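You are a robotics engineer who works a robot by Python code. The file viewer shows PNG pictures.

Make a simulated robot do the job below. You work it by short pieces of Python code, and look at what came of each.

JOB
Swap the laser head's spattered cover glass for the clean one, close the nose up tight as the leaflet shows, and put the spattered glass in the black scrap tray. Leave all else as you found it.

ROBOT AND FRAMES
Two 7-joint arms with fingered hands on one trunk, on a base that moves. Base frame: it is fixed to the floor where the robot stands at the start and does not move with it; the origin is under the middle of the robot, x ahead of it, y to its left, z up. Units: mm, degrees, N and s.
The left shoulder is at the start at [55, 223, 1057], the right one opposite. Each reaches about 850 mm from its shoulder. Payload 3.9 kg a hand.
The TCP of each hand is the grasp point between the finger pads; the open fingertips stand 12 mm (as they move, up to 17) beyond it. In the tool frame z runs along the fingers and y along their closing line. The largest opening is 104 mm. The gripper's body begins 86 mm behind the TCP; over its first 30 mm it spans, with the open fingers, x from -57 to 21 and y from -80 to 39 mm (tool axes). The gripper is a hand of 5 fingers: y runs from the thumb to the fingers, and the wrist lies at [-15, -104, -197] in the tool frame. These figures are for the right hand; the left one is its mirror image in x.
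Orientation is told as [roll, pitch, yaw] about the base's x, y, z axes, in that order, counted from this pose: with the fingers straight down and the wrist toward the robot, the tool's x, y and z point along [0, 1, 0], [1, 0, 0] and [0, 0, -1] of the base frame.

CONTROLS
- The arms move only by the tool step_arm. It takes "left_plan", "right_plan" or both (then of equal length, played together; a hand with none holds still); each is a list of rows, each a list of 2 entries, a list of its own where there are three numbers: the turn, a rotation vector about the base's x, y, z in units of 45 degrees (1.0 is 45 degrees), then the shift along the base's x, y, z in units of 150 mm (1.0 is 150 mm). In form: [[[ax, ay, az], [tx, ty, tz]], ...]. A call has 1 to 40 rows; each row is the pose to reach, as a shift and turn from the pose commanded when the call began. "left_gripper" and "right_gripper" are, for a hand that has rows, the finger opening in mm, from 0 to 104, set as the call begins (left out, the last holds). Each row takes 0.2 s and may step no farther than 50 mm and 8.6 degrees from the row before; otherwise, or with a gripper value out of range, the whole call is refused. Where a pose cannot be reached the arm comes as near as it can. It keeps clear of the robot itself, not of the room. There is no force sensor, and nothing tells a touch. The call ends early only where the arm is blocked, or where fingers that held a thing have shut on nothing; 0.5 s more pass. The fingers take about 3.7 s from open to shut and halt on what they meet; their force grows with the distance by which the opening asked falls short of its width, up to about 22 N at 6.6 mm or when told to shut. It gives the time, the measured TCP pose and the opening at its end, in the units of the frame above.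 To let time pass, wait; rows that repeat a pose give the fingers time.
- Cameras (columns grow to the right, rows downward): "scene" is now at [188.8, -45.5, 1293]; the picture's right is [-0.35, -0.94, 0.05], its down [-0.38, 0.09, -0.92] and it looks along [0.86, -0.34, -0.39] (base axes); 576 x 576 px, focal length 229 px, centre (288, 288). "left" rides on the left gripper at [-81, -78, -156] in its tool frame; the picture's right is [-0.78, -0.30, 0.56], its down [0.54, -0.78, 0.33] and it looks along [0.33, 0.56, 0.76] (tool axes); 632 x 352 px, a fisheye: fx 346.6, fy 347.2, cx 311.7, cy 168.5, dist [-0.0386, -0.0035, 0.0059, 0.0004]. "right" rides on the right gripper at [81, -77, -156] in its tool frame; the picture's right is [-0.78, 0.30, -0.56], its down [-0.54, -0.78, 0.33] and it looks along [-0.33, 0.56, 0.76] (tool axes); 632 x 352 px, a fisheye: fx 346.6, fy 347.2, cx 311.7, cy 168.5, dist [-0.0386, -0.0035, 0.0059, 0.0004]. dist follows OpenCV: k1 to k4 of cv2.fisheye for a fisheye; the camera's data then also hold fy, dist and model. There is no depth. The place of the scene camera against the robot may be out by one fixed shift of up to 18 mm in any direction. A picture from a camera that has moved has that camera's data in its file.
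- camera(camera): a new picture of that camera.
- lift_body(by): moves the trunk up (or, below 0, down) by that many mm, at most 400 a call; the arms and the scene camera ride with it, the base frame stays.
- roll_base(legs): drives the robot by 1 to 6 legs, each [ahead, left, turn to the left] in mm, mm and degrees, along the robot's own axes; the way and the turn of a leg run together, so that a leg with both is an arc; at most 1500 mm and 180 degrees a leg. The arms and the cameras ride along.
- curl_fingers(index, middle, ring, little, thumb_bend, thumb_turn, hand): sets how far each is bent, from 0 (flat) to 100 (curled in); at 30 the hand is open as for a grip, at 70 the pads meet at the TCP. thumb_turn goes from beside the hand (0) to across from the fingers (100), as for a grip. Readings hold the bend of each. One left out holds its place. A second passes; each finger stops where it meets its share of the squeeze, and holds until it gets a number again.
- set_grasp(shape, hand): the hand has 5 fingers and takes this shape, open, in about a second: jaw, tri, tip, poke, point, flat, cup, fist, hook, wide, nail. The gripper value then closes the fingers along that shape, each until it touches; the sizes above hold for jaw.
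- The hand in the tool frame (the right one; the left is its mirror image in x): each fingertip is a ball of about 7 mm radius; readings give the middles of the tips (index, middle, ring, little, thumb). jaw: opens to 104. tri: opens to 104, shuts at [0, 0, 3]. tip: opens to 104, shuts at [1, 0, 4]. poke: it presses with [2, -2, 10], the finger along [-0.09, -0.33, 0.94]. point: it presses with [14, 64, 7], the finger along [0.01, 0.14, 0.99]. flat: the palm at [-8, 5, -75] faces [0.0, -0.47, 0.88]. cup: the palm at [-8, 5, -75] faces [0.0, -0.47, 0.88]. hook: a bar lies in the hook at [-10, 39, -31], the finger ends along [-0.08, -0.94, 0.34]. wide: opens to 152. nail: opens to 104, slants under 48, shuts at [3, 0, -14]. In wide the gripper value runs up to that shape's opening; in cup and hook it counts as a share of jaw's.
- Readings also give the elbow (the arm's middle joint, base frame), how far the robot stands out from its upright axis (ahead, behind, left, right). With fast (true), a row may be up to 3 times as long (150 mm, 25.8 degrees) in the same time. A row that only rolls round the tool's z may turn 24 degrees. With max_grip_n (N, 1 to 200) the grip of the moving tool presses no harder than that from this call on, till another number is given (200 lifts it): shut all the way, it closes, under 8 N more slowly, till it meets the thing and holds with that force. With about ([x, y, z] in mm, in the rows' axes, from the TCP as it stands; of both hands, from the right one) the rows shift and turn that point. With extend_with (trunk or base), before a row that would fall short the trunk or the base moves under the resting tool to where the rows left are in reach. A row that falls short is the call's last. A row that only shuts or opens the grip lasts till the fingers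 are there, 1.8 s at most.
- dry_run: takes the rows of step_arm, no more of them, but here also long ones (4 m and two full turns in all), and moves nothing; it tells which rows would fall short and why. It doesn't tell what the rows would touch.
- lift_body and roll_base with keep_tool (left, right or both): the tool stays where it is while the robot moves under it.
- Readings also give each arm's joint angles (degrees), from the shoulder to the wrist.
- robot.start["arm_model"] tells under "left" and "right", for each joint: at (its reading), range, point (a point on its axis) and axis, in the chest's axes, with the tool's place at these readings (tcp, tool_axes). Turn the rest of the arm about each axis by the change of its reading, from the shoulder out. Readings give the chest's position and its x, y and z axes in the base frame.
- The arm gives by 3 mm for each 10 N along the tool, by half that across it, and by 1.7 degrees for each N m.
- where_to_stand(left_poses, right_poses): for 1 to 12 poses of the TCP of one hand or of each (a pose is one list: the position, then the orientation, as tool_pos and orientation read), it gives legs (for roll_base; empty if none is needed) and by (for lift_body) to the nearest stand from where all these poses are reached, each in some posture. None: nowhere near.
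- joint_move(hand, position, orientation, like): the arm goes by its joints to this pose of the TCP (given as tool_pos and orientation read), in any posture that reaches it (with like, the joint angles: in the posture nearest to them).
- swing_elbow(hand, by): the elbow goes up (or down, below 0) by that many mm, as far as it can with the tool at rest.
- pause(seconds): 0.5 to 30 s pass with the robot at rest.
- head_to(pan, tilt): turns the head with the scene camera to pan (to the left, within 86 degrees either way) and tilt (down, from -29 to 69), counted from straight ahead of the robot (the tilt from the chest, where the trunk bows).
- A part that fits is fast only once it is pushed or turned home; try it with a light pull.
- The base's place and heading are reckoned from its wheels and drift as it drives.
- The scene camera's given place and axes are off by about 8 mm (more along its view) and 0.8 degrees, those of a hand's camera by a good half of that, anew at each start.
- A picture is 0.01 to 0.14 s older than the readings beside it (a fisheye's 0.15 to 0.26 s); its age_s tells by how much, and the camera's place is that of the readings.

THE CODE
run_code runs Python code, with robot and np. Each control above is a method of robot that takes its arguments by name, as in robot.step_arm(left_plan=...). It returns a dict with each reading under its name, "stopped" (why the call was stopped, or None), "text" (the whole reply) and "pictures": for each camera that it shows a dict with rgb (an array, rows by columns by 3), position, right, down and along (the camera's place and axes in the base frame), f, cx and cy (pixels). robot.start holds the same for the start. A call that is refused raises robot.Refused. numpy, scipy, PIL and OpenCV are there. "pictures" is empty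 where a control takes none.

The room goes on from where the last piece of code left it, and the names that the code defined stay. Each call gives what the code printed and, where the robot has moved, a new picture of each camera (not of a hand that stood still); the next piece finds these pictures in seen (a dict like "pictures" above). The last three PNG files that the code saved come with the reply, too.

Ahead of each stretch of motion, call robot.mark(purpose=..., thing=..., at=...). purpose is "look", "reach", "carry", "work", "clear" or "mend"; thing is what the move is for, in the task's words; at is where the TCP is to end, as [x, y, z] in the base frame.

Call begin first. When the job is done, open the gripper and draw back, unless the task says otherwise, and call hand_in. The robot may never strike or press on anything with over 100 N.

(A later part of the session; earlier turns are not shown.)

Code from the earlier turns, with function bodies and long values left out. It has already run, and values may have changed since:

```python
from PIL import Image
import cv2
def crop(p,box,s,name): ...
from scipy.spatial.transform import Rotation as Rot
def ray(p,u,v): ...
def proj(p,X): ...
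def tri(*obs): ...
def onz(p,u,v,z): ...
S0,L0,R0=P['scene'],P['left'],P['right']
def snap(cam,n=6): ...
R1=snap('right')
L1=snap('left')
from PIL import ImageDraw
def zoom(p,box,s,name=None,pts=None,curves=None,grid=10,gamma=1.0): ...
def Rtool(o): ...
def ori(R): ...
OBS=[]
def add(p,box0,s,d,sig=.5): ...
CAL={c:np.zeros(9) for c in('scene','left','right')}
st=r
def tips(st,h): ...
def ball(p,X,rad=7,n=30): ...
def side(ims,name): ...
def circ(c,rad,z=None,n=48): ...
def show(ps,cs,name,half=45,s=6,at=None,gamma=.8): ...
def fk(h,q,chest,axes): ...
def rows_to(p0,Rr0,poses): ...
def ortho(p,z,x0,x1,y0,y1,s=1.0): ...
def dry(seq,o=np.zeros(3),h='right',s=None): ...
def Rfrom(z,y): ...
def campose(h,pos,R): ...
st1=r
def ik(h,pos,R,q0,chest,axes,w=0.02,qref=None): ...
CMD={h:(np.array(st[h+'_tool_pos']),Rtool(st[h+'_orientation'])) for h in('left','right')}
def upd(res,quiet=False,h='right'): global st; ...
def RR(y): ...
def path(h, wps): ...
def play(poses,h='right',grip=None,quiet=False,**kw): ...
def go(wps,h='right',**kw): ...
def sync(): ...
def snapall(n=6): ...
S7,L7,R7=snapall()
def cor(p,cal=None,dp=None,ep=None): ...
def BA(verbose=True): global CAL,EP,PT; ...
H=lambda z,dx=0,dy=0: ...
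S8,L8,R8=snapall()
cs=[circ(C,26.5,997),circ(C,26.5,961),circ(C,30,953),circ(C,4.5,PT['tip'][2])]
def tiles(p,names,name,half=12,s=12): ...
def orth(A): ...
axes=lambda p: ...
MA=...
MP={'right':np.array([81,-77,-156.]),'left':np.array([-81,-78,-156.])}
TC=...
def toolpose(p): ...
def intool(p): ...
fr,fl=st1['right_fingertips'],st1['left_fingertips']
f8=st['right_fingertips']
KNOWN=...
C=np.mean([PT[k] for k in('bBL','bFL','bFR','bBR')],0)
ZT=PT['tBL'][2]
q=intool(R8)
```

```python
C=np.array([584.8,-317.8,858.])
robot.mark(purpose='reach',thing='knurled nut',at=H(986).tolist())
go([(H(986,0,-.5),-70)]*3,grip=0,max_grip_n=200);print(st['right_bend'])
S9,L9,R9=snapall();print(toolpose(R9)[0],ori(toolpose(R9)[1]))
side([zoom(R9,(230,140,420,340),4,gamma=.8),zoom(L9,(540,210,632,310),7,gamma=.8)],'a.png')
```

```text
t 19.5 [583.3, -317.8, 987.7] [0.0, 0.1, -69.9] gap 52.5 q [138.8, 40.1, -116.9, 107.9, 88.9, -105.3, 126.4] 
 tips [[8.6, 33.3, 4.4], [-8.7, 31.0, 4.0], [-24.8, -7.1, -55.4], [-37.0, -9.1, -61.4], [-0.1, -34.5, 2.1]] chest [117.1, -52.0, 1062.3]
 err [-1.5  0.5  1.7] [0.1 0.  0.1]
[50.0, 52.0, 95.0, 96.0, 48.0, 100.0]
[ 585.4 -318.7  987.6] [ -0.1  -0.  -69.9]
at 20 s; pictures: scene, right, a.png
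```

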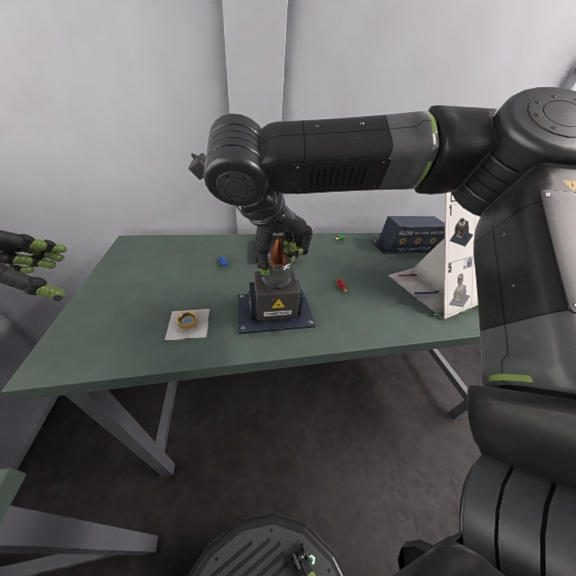

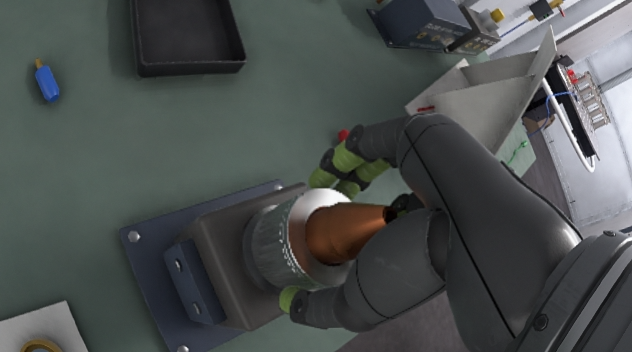

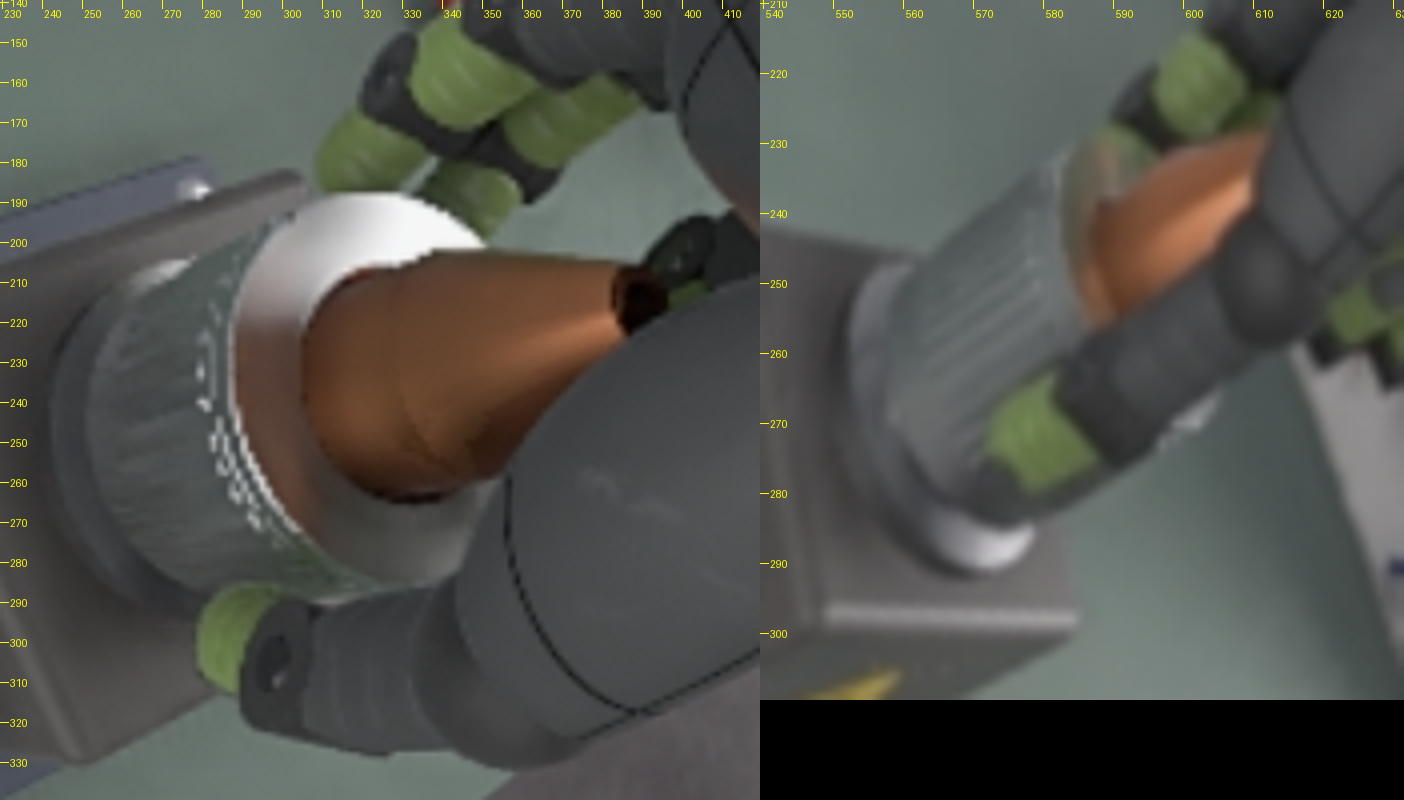

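```python
robot.mark(purpose='work',thing='knurled nut',at=H(987).tolist())
go([(H(987),20,10,8)]);print(st['right_bend'])
S10,L10,R10=snapall();print(toolpose(R10)[0],ori(toolpose(R10)[1]))
side([zoom(R10,(230,140,420,340),4,gamma=.8),zoom(L10,(540,210,632,310),7,gamma=.8)],'a.png')
tiles(R10,['tip','bBL','bFL','bBR','bFR','tBL','tBR','tFR','tFL','blue','dot'],'b.png')
```

```text
t 22.4 [584.7, -315.2, 986.1] [-0.4, -0.2, 20.4] gap 41.6 q [136.7, 67.3, -110.2, 115.5, 91.3, -64.3, 29.1] 
 tips [[10.0, 27.9, 4.3], [-9.0, 29.7, 4.1], [-24.7, -4.1, -65.5], [-37.2, -5.6, -71.3], [-0.6, -31.3, 3.3]] chest [117.4, -51.8, 1063.4]
 err [-0.1  2.6 -0.9] [-0.3 -0.3  0.4]
[54.0, 54.0, 100.0, 100.0, 55.0, 100.0]
[ 585.4 -316.9  987.3] [-0.4 -0.3 20.3]
at 22 s; pictures: scene, right, a.png, b.png
```

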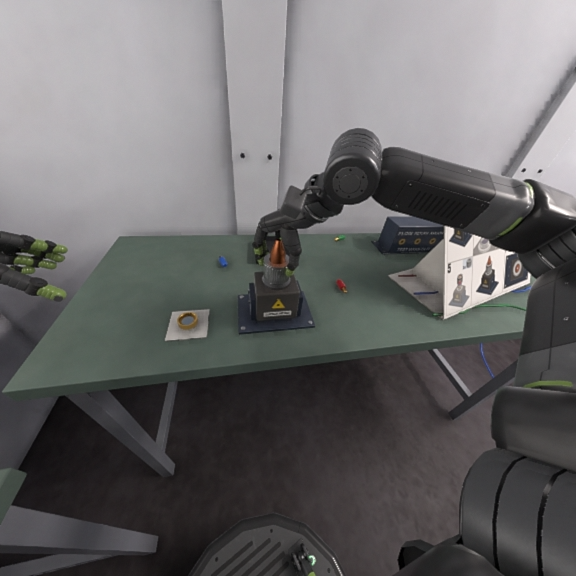

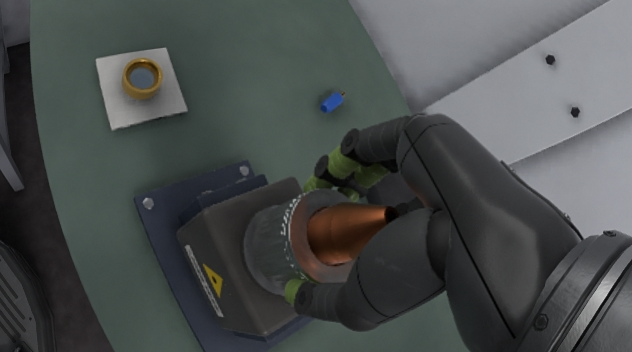

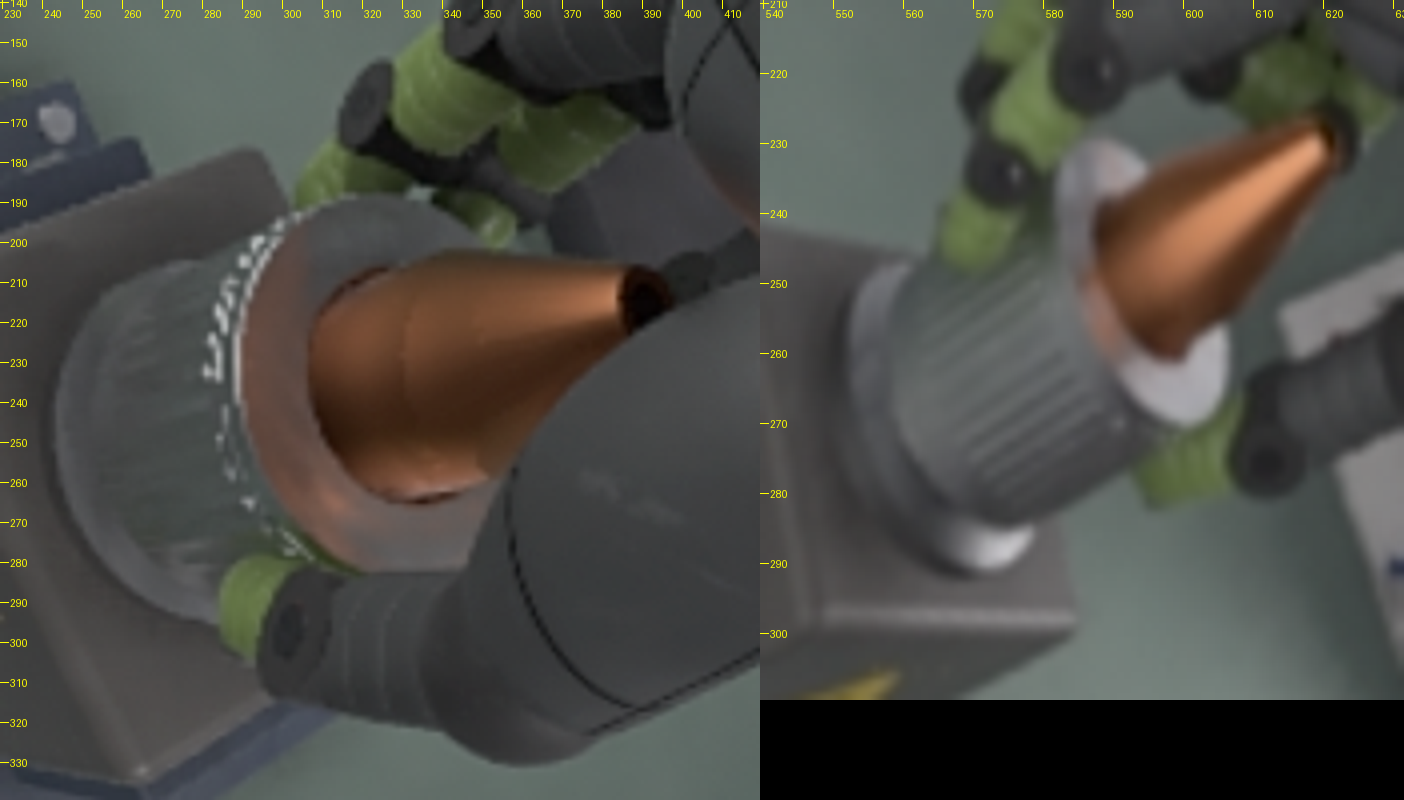

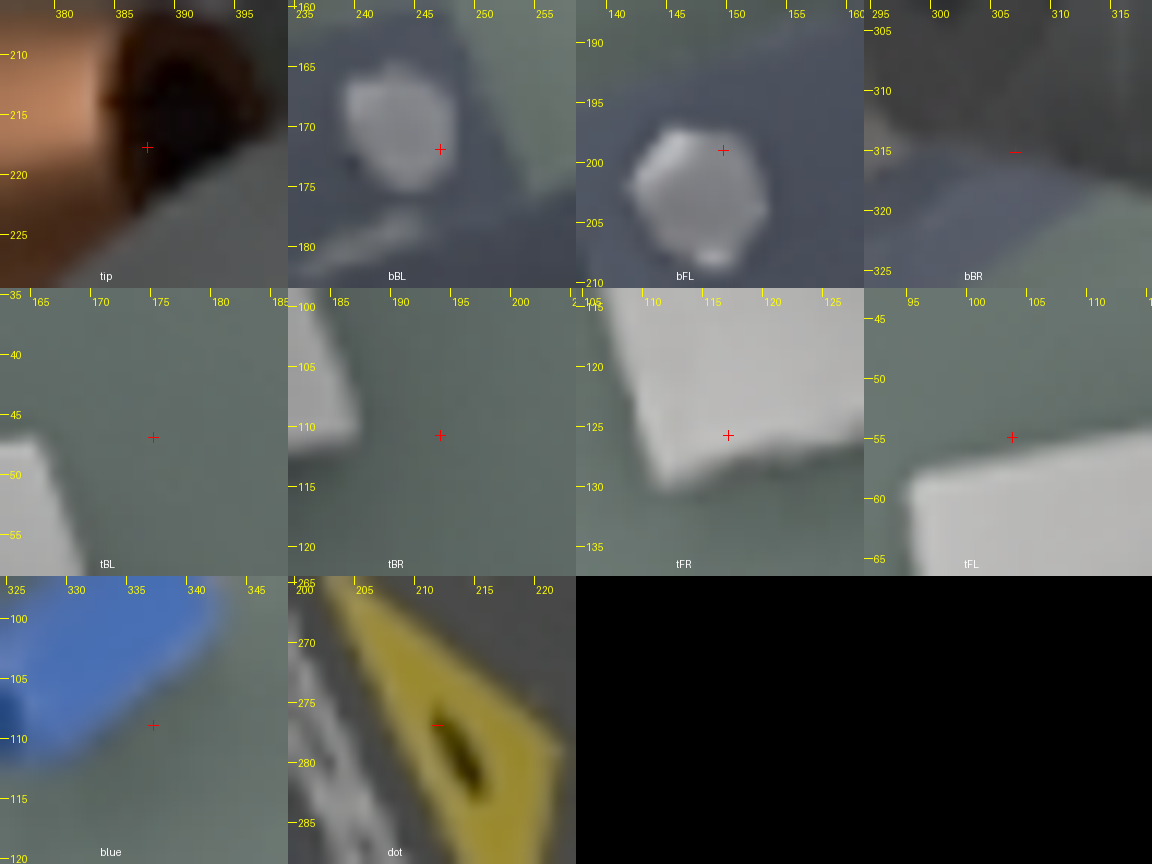

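```python
import time
time.sleep(.5)
S10b,L10b,R10b=snapall();print(toolpose(R10b)[0],ori(toolpose(R10b)[1]),R10b['age_s'])
g=lambda p:cv2.cvtColor(np.asarray(p['rgb']).astype(np.uint8),cv2.COLOR_RGB2GRAY).astype(np.float32)
print(np.abs(g(R10)-g(R10b)).max())
def alignL(p,ref=None):
    ref=ref or L7
    m=np.zeros(g(ref).shape,np.uint8);m[250:345,462:548]=1;m[292:345,462:590]=1
    W=np.eye(2,3,dtype=np.float32)
    cc,W=cv2.findTransformECC(g(ref),g(p),W,cv2.MOTION_EUCLIDEAN,(3,200,1e-7),m,3)
    q=dict(ref);q['rgb']=cv2.warpAffine(p['rgb'],W,(632,352),flags=cv2.INTER_CUBIC+cv2.WARP_INVERSE_MAP);q['W']=W;q['cc']=cc
    return q
cs=[circ(C,26.5,996),circ(C,26.5,955.5),circ(C,30,950)]
side([zoom(alignL(p),(545,220,632,300),7,gamma=.8,curves=[proj(cor(L7),c) for c in cs]) for p in(L7,L10b)],'a.png')
d=g(alignL(L10b))/g(alignL(L10b))[300:340,470:560].mean()-g(L7)/g(L7)[300:340,470:560].mean()
Image.fromarray(np.clip(128+d[210:345,520:632]*300,0,255).astype(np.uint8)).resize((112*7,135*7),Image.BICUBIC).save('b.png')
tiles(R10b,['tip','bBL','bFL','tBL','tBR','tFR','tFL','dot'],'c.png')
```

```text
[ 585.4 -316.9  987.3] [-0.4 -0.3 20.3] 0.233
3.0
at 22 s; pictures: a.png, b.png, c.png
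```

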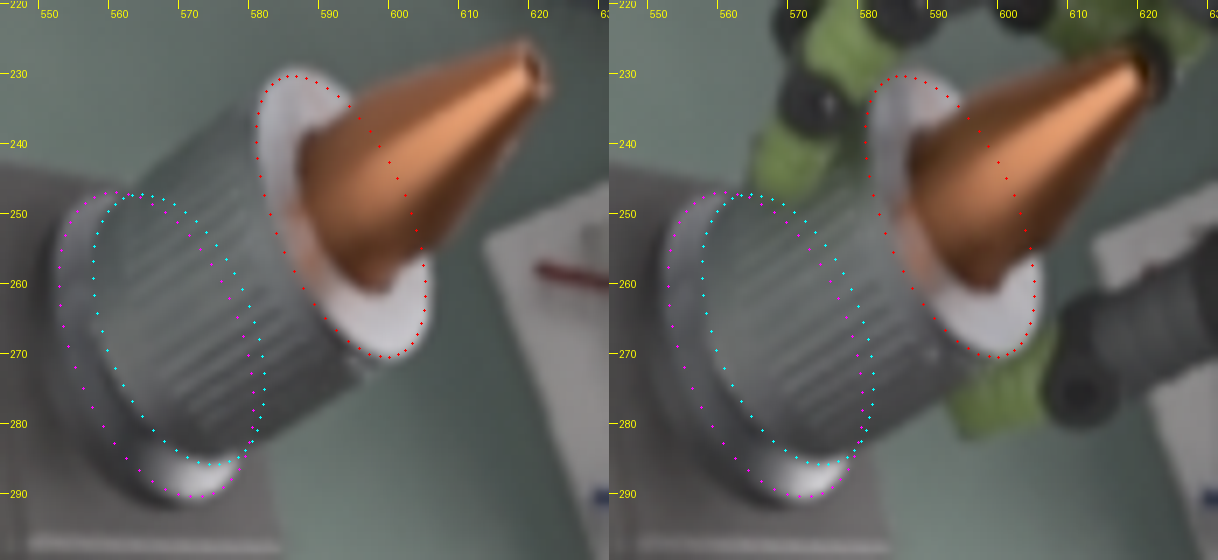

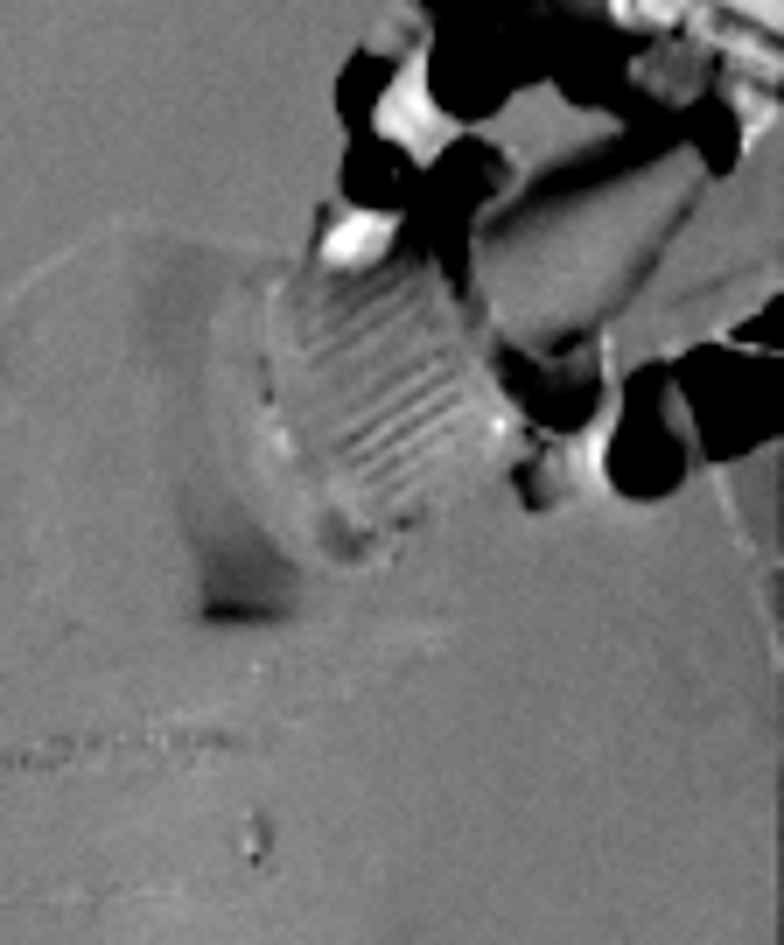

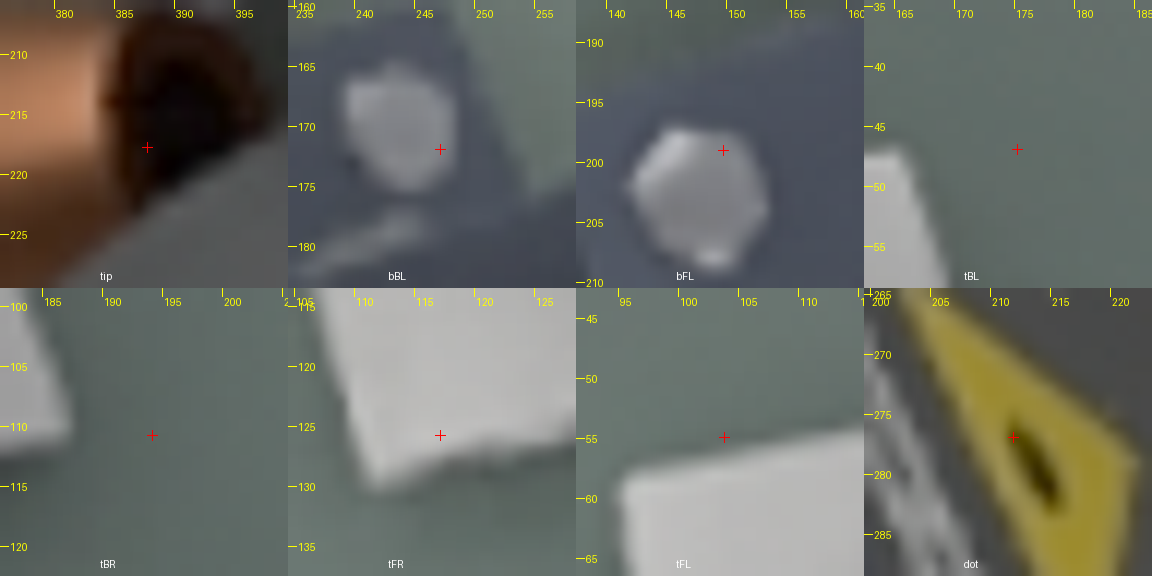

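```python
def settle(quiet=False):
    upd(robot.pause(seconds=.5),quiet);out=snapall()
    if not quiet: p,R=toolpose(out[2]);print(' cam->tool',p,ori(R))
    return out
S10,L10,R10=settle()
OBS=[o for o in OBS if o[0] is not R8]
tiles(R10,['tip','bBL','bFL','tBL','tBR','tFR','tFL','dot'],'a.png')
tiles(R9,['tip','bBL','bFL','bBR','tBL','tBR'],'b.png')
```

```text
t 22.9 [584.7, -315.3, 986.1] [-0.3, -0.2, 20.4] gap 41.6 q [136.7, 67.3, -110.2, 115.4, 91.4, -64.3, 29.0] 
 tips [[10.0, 27.9, 4.3], [-9.0, 29.7, 4.1], [-24.7, -4.1, -65.5], [-37.2, -5.6, -71.3], [0.1, -31.8, 2.4]] chest [117.3, -51.9, 1063.4]
 cam->tool [ 585.5 -317.   987.3] [-0.4 -0.3 20.3]
at 23 s; pictures: scene, a.png, b.png
```

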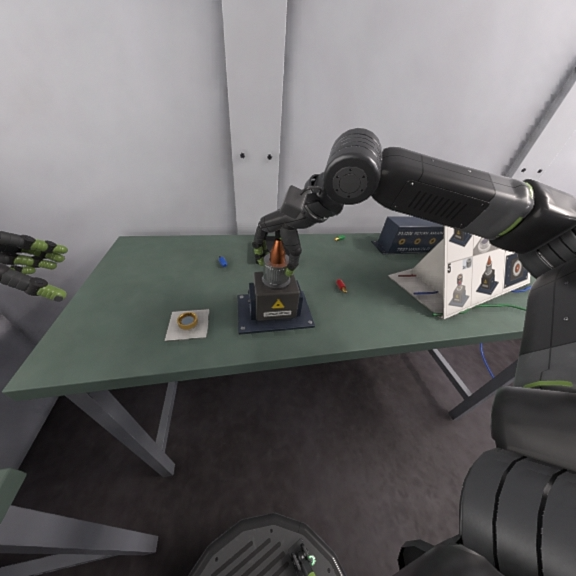

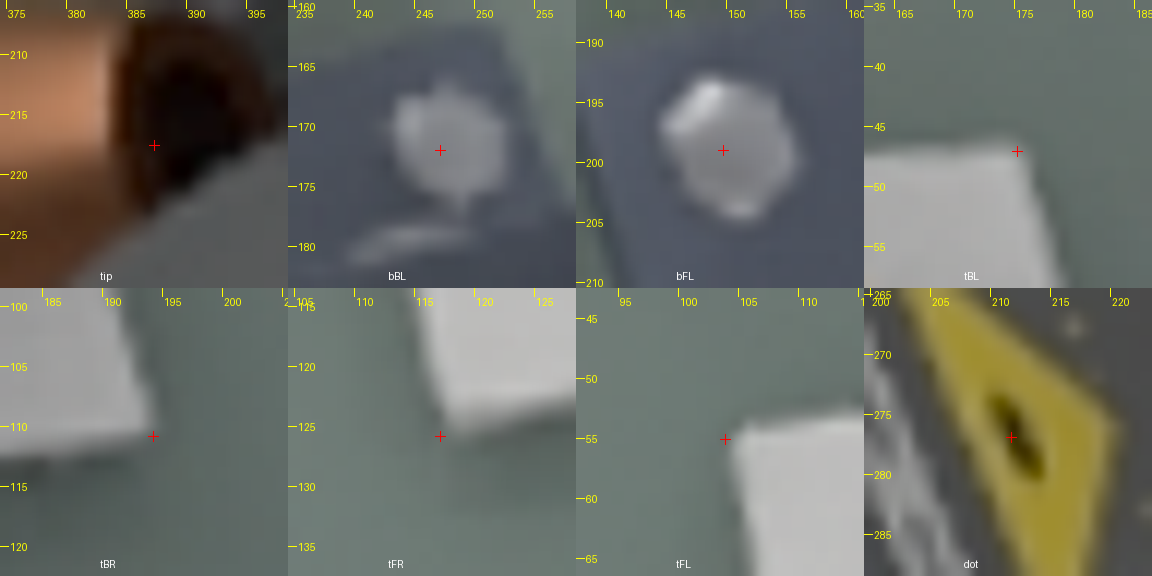

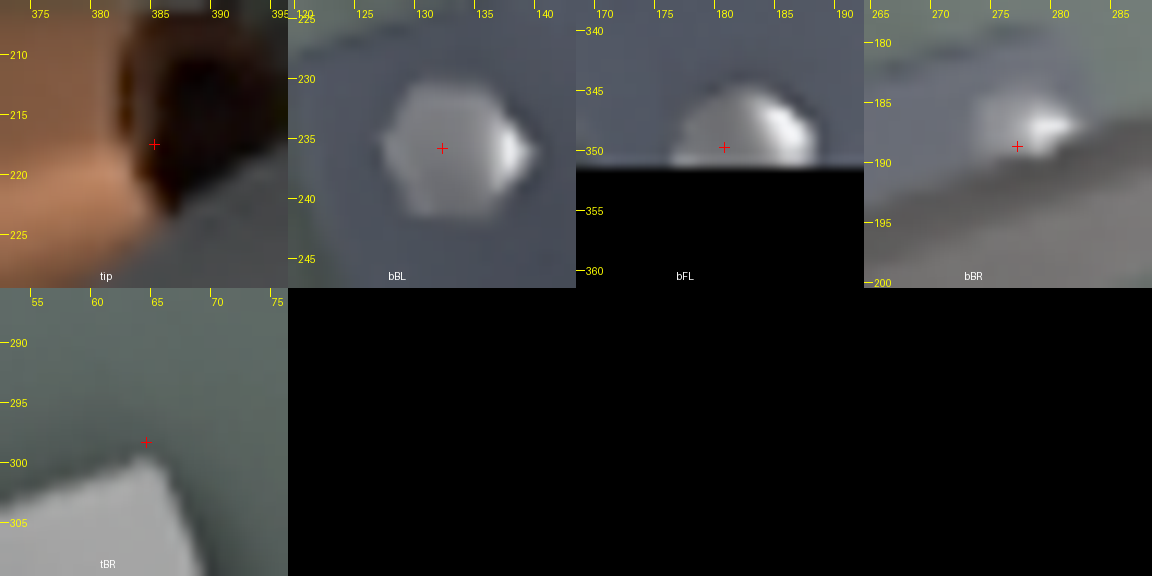

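```python
add(R10,(.5,.5),1,dict(tip=(390.3,215.2),bBL=(247.8,171.6),bFL=(150,198.6),tBL=(175.7,46.8),tBR=(194.3,111.4),tFR=(117.7,125.6),tFL=(104.2,54.2),dot=(212.3,277)))
add(R9,(.5,.5),1,dict(tip=(389.3,215),bBL=(133.3,236),bFL=(182.5,350),tBR=(65.3,299.4)))
BA()
print(np.mean([PT[k] for k in('bBL','bFL','bFR','bBR')],0))
robot.mark(purpose='work',thing='knurled nut',at=H(989).tolist())
go([(H(989),120,10,10)])
S11,L11,R11=settle()
tiles(R11,['tip','bBL','bFL','bFR','bBR','tBL','tBR','tFR','tFL','dot'],'a.png')
side([zoom(R11,(230,140,420,340),4,gamma=.8),zoom(alignL(L11),(545,220,632,300),7,gamma=.8,curves=[proj(cor(L7),c) for c in cs])],'b.png')
```

```text
left rms 0.15 [-0.02, 0.04, 0.03, 0.04, -0.01, 0.06]
right rms 0.17 [-0.03, 0.04, 0.01, -0.06, 0.05, -0.05]
scene rms 0.2 [-0.03, -0.04, -0.0, 0.19, -0.39, 0.01]
scene rms 0.17 [0.02, -0.01, -0.0, -0.03, 0.08, 0.22]
right rms 0.23 [0.03, 0.03, -0.04, -0.0, 0.23, 0.03]
left rms 0.32 [0.01, -0.02, -0.02, -0.02, -0.04, -0.05]
right rms 0.27 [-0.04, -0.06, -0.03, 0.1, -0.12, 0.08]
right rms 0.23 [0.01, -0.03, 0.05, -0.08, -0.09, -0.05]
right rms 0.16 [-0.02, -0.01, -0.03, 0.01, 0.04, -0.06]
cost 25.89829067027683 290 ep [-0.2 -0.8  0. ]
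scene [-0.8, 0.0, 0.2, 3.52, 1.46, 6.86, -8.07, 1.35, -3.23] [0.2 0.2 0.2 2.7 4.2 3.1]
left [-0.26, 0.36, 0.05, -0.69, -0.78, -0.06, 0.14, -0.34, -0.0] [0.2 0.2 0.2 1.2 1.  1.3]
right [0.26, 0.52, 0.34, -5.99, -1.95, -2.43, -0.0, 0.0, -0.0] [0.1 0.1 0.1 0.7 0.6 0.9]
bBL [ 658.7 -266.5  859.9] [0.6 0.5 1.1]
bBR [ 603.5 -406.1  859.9] [0.7 0.6 1.1]
bFL [ 565.6 -229.9  859.9] [0.5 0.5 1. ]
bFR [ 510.5 -369.7  859.9] [0.6 0.6 1.1]
blue [ 822.7 -278.3  858.9] [1.4 1.  1.7]
dot [ 547.4 -303.8  911.7] [0.6 0.5 1.2]
green [ 793.2 -697.1  857.1] [2.3 2.6 2.5]
red [ 555.5 -519.9  859. ] [1.5 1.  2.3]
tBL [ 688.4 -111.3  853.6] [0.8 0.7 1.1]
tBR [ 658.5 -186.1  853.6] [0.7 0.6 1.1]
tFL [612.9 -81.8 853.5] [0.8 0.7 1.1]
tFR [ 583.6 -157.3  853.5] [0.7 0.6 1.1]
tip [ 584.6 -318.2 1041.9] [0.4 0.4 0.8]
[ 584.5 -318.   859.9]
t 25.3 [583.9, -317.1, 988.0] [-0.5, -0.1, 119.9] gap 40.8 q [118.0, 49.4, -97.0, 74.9, 137.7, -100.5, -87.6] 
 tips [[9.1, 28.2, 4.1], [-9.0, 29.7, 4.1], [-24.7, -4.1, -65.5], [-37.2, -5.6, -71.3], [0.9, -32.3, 2.4]] chest [117.7, -52.0, 1063.2]
 err [-0.9  0.7 -1. ] [ 0.3 -0.4 -0.1]
t 25.8 [583.8, -317.2, 987.9] [-0.1, -0.1, 120.1] gap 40.9 q [118.0, 49.2, -97.1, 74.6, 137.7, -100.8, -87.6] 
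 tips [[9.1, 28.2, 4.1], [-9.0, 29.7, 4.1], [-24.7, -4.1, -65.5], [-37.2, -5.6, -71.3], [-0.4, -31.2, 3.1]] chest [117.7, -52.0, 1063.2]
 cam->tool [ 585.  -317.5  987.9] [ -0.1  -0.2 120. ]
at 26 s; pictures: scene, right, a.png, b.png
```

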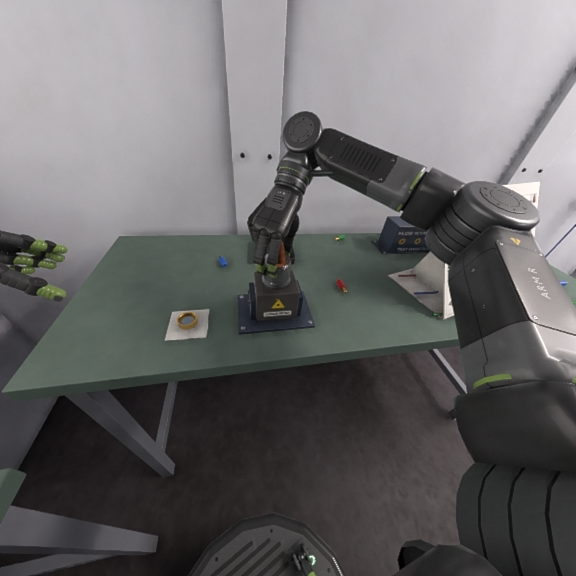

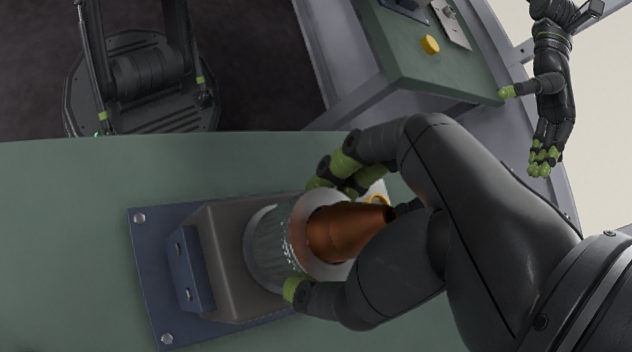

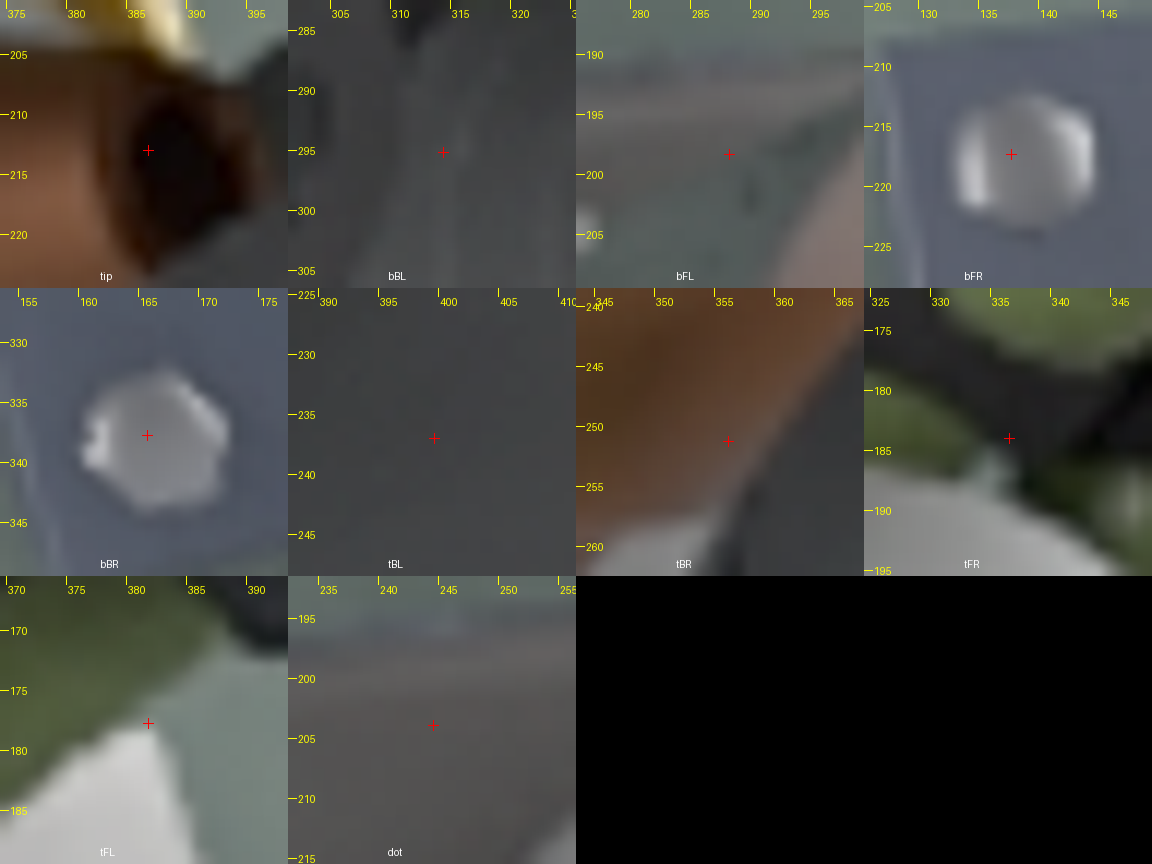

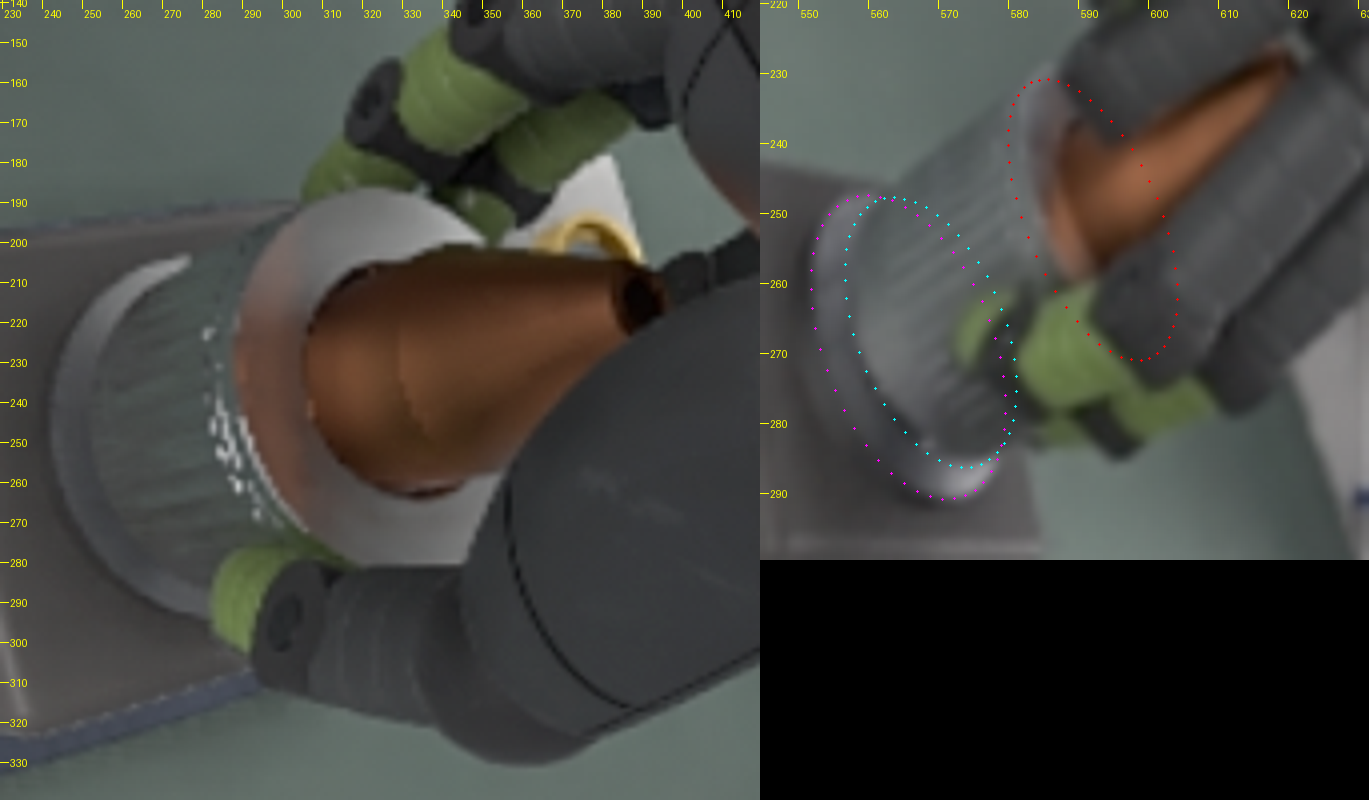

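```python
add(R11,(.5,.5),1,dict(tip=(388.7,214.2),bFR=(138.9,218),bBR=(166.4,338.2),tFL=(381.8,178)))
BA(False);C=np.mean([PT[k] for k in('bBL','bFL','bFR','bBR')],0);ZT=PT['tBL'][2];print(C,ZT,PT['tip'],CAL['right'])
def grip(w,n=None,rows=1,quiet=False):
    kw={} if n is None else dict(max_grip_n=n)
    return play([CMD['right']]*rows,grip=w,quiet=quiet,**kw)
robot.mark(purpose='reach',thing='knurled nut',at=H(986.5).tolist())
grip(70)
assert st['right_finger_gap']>62
go([(H(987),25,10,20),(H(986.5),-70,10,20)])
grip(0,rows=3)
S12,L12,R12=snapall()
side([zoom(R12,(230,140,420,340),4,gamma=.8),zoom(alignL(L12),(545,220,632,300),7,gamma=.8)],'b.png')
```

```text
[ 584.8 -317.9  860. ] 853.675033813063 [ 584.9 -317.9 1042. ] [ 0.2  0.6  0.3 -6.4 -2.3 -2.6 -0.   0.  -0. ]
t 27.4 [584.5, -318.5, 989.3] [0.1, 0.1, 119.9] gap 71.8 q [118.2, 49.0, -97.0, 74.4, 137.7, -101.1, -87.3] 
 tips [[8.4, 42.4, 4.8], [-8.4, 41.5, 4.1], [-25.1, -6.6, -56.0], [-35.5, -7.7, -62.6], [0.6, -42.8, 2.9]] chest [117.3, -50.5, 1062.5]
 err [-0.3 -0.7  0.3] [-0.1  0.  -0.1]
Traceback (most recent call last):
  File "code28", line 10, in <module>
    go([(H(987),25,10,20),(H(986.5),-70,10,20)])
    ~~^^^^^^^^^^^^^^^^^^^^^^^^^^^^^^^^^^^^^^^^^^
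  File "code11", line 35, in go
    def go(wps,h='right',**kw): return play(path(h,wps),h,**kw)
                                       ~~~~^^^^^^^^^^^^^^^^^^^^
  File "code11", line 26, in play
    if 'every row' not in d: raise RuntimeError(d)
                             ^^^^^^^^^^^^^^^^^^^^^
RuntimeError: right hand would fall short: row 10 (row 10: joint 6, 7 at its end (1 is at the shoulder); short by 1.0 mm and 88.0 degrees; another posture of the arm reaches the last pose; with extend_with the robot looks for a place from which the rows are in reach)
at 27 s; pictures: scene, right
```

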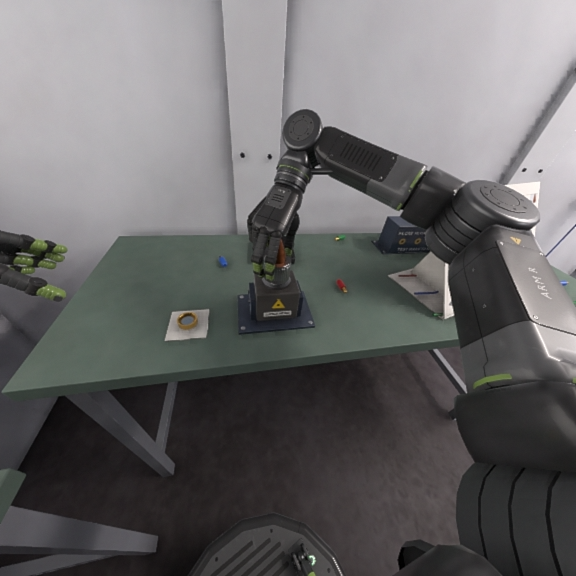

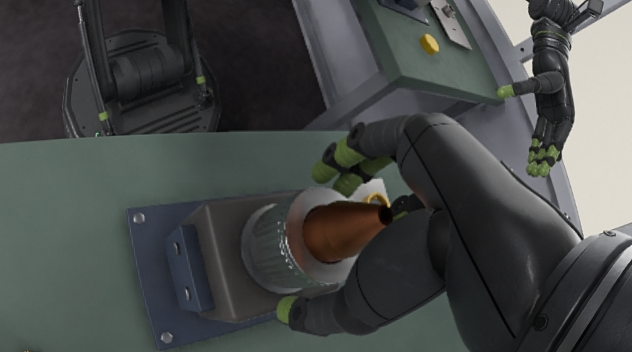

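```python
def rows_to(p0,Rr0,poses):
    out=[];prev=np.zeros(3)
    for p,R in poses:
        rv=Rot.from_matrix(R@Rr0.T).as_rotvec(degrees=True);n=np.linalg.norm(rv)
        if n>1e-6:
            alt=rv*(n-360)/n
            if np.linalg.norm(alt-prev)<np.linalg.norm(rv-prev): rv=alt
        prev=rv;out.append([list(rv/45),list((np.array(p)-p0)/150)])
    return out
go([(H(987),25,10,16),(H(986.5),-70,10,16)])
grip(0,rows=3)
S12,L12,R12=snapall()
side([zoom(R12,(230,140,420,340),4,gamma=.8),zoom(alignL(L12),(545,220,632,300),7,gamma=.8)],'b.png')
```

```text
t 30.4 [585.0, -316.8, 986.0] [0.3, -0.1, -70.2] gap 71.8 q [139.4, 39.7, -118.1, 108.2, 89.4, -104.5, 127.2] 
 tips [[8.4, 42.4, 4.8], [-8.4, 41.5, 4.1], [-25.7, -7.4, -54.7], [-35.5, -7.7, -62.6], [0.6, -42.8, 2.9]] chest [116.4, -50.0, 1063.9]
 err [ 0.2  1.1 -0.5] [ 0.  -0.3 -0.2]
t 32.5 [584.0, -317.3, 986.9] [0.3, -0.1, -70.0] gap 42.3 q [139.4, 39.7, -118.1, 108.2, 89.3, -104.4, 127.0] 
 tips [[9.5, 28.4, 3.7], [-9.4, 30.2, 4.7], [-25.3, -7.0, -61.8], [-35.6, -8.0, -67.8], [0.1, -32.6, 3.1]] chest [116.8, -50.2, 1063.9]
 err [-0.8  0.6  0.4] [ 0.  -0.3  0. ]
at 33 s; pictures: scene, right, b.png
```

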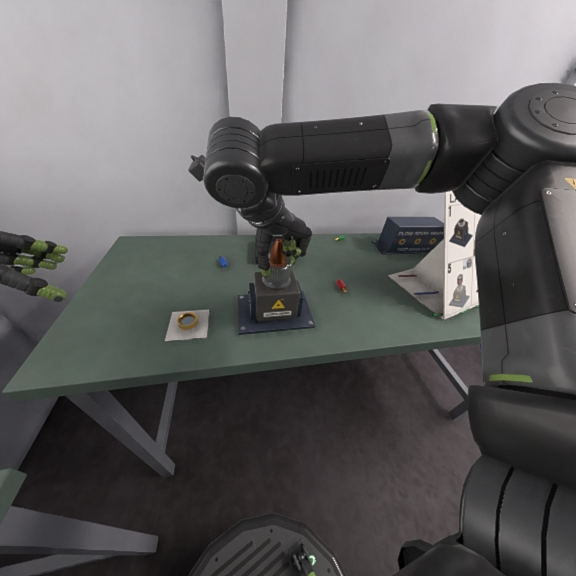

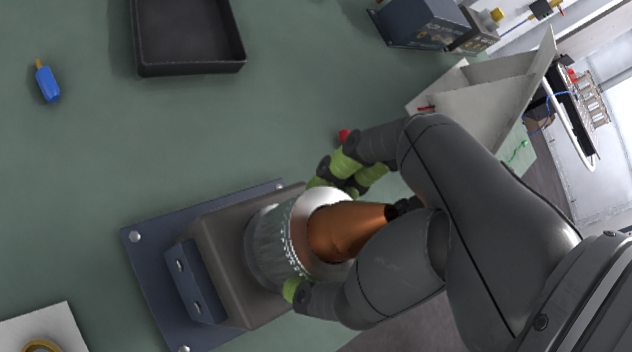

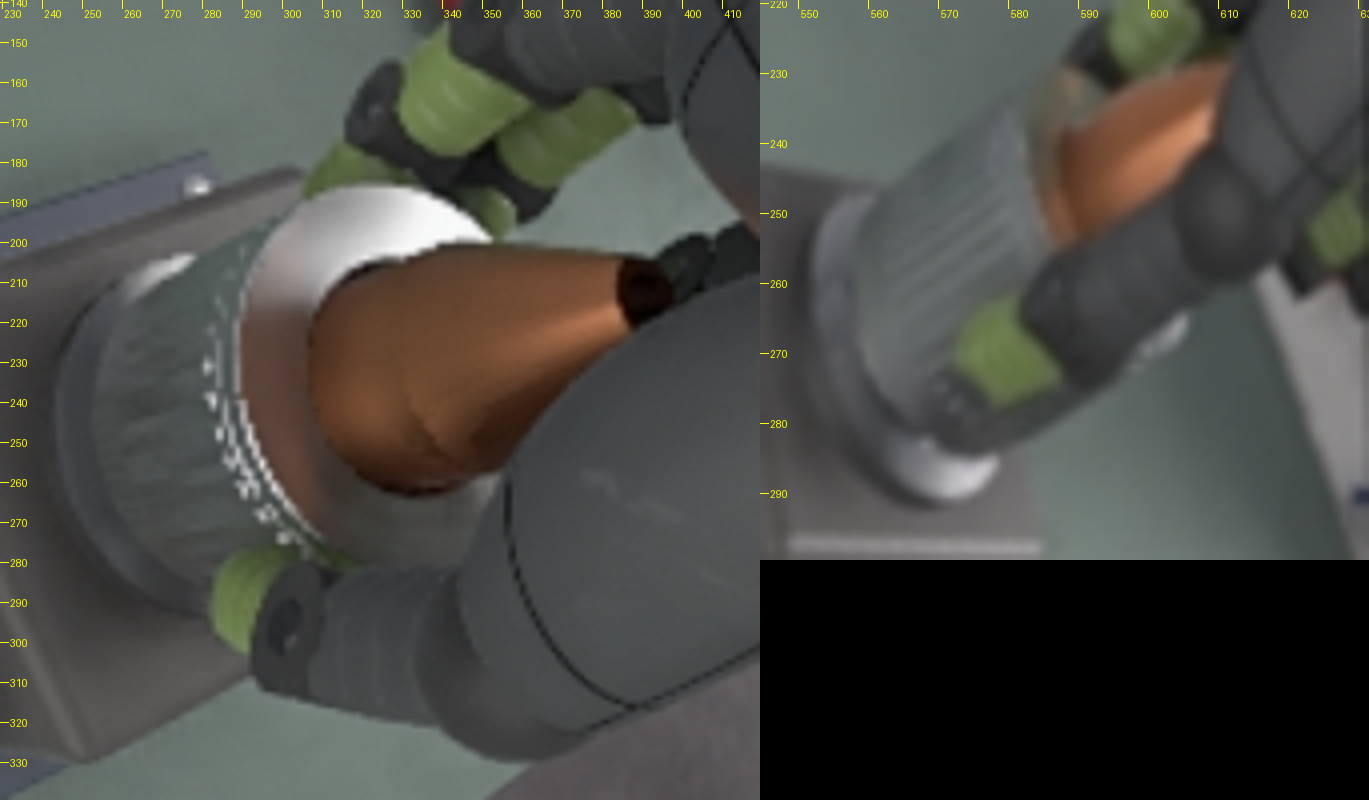

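```python
robot.mark(purpose='work',thing='knurled nut',at=H(991).tolist())
go([(H(987.5),25,10,12),(H(989),108,10,12),(H(991),120,10,8)])
S13,L13,R13=settle()
def nutview(R,L,name='b.png'):
    side([zoom(R,(230,140,420,340),4,gamma=.8),zoom(alignL(L),(545,205,632,300),7,gamma=.8)],name)
nutview(R13,L13)
```

```text
t 36.3 [586.2, -317.7, 987.7] [-0.4, 0.0, 120.0] gap 41.4 q [119.1, 49.3, -98.7, 74.8, 138.5, -100.1, -88.2] 
 tips [[10.2, 29.2, 4.2], [-9.4, 30.2, 4.7], [-24.6, -4.2, -65.6], [-37.7, -6.3, -69.3], [1.1, -31.8, 2.7]] chest [116.0, -52.1, 1061.8]
 err [ 1.4  0.2 -3.3] [ 0.2 -0.3  0. ]
t 36.8 [586.2, -317.7, 987.7] [-0.4, 0.0, 120.0] gap 41.4 q [119.1, 49.2, -98.7, 74.8, 138.4, -100.1, -88.1] 
 tips [[10.2, 29.2, 4.2], [-9.4, 30.2, 4.7], [-24.6, -4.2, -65.6], [-37.7, -6.3, -69.3], [1.1, -31.8, 2.7]] chest [116.0, -52.4, 1061.9]
 cam->tool [ 586.1 -318.7  987.3] [ -0.5  -0.1 120. ]
at 37 s; pictures: scene, right, b.png
```

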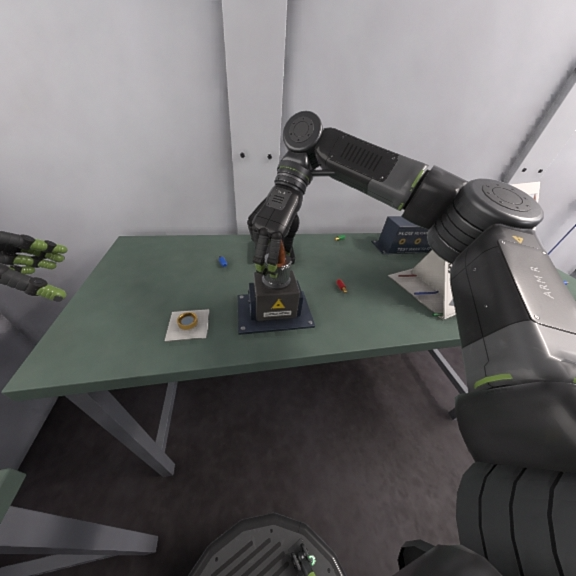

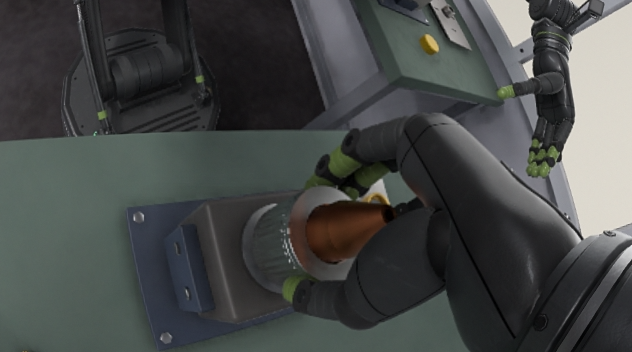

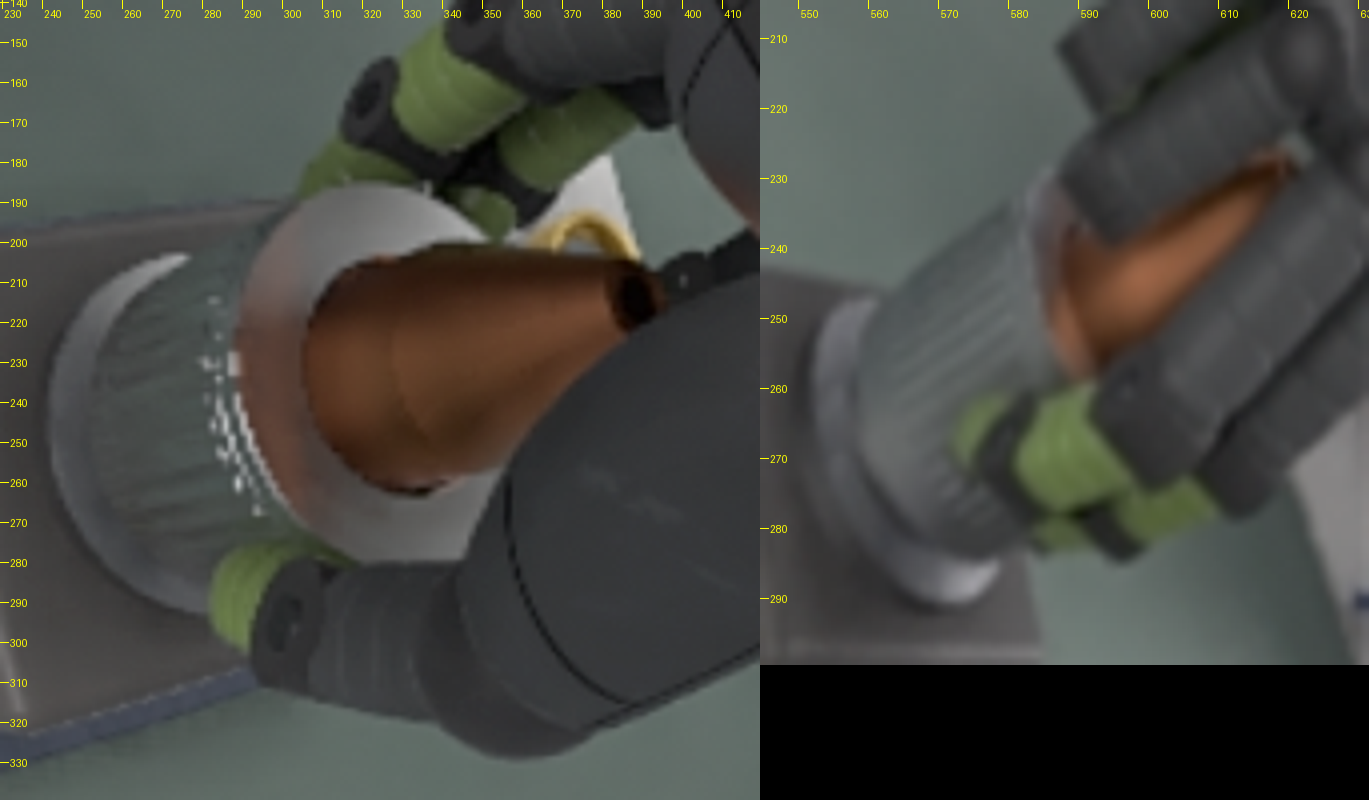

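```python
def unscrew(z):
    robot.mark(purpose='reach',thing='knurled nut',at=H(z).tolist())
    play([(H(z+.5),RR(120))],quiet=True)
    grip(70,quiet=True)
    assert st['right_finger_gap']>62
    free=snapall()
    go([(H(z),25,10,16),(H(z),-70,10,16)],quiet=True)
    grip(0,rows=3)
    robot.mark(purpose='work',thing='knurled nut',at=H(z+4).tolist())
    go([(H(z+.8),25,10,12),(H(z+2),108,10,12),(H(z+4.5),120,10,8)],quiet=True)
    return free
F13=unscrew(987.3)
S14,L14,R14=settle()
nutview(R14,L14)
```

```text
t 44.1 [584.3, -317.6, 987.3] [0.2, 0.2, -69.8] gap 41.5 q [140.4, 39.6, -119.0, 108.1, 89.9, -103.7, 126.5] 
 tips [[9.0, 29.1, 3.8], [-8.7, 28.9, 4.5], [-25.2, -7.3, -63.3], [-35.9, -7.1, -68.2], [-0.2, -32.0, 2.8]] chest [116.8, -51.5, 1063.4]
 err [-0.5  0.3  0. ] [ 0.3 -0.1  0.2]
t 48.4 [583.0, -316.9, 987.4] [-0.3, -0.3, 120.1] gap 40.4 q [119.7, 49.1, -99.6, 74.5, 139.1, -100.2, -88.5] 
 tips [[9.2, 29.8, 4.2], [-8.9, 28.7, 4.7], [-24.7, -3.7, -65.0], [-37.2, -6.1, -70.7], [-0.3, -31.7, 2.9]] chest [116.7, -51.5, 1063.5]
 cam->tool [ 585.5 -318.8  988.5] [ -0.5  -0.4 120. ]
at 48 s; pictures: scene, b.png
```

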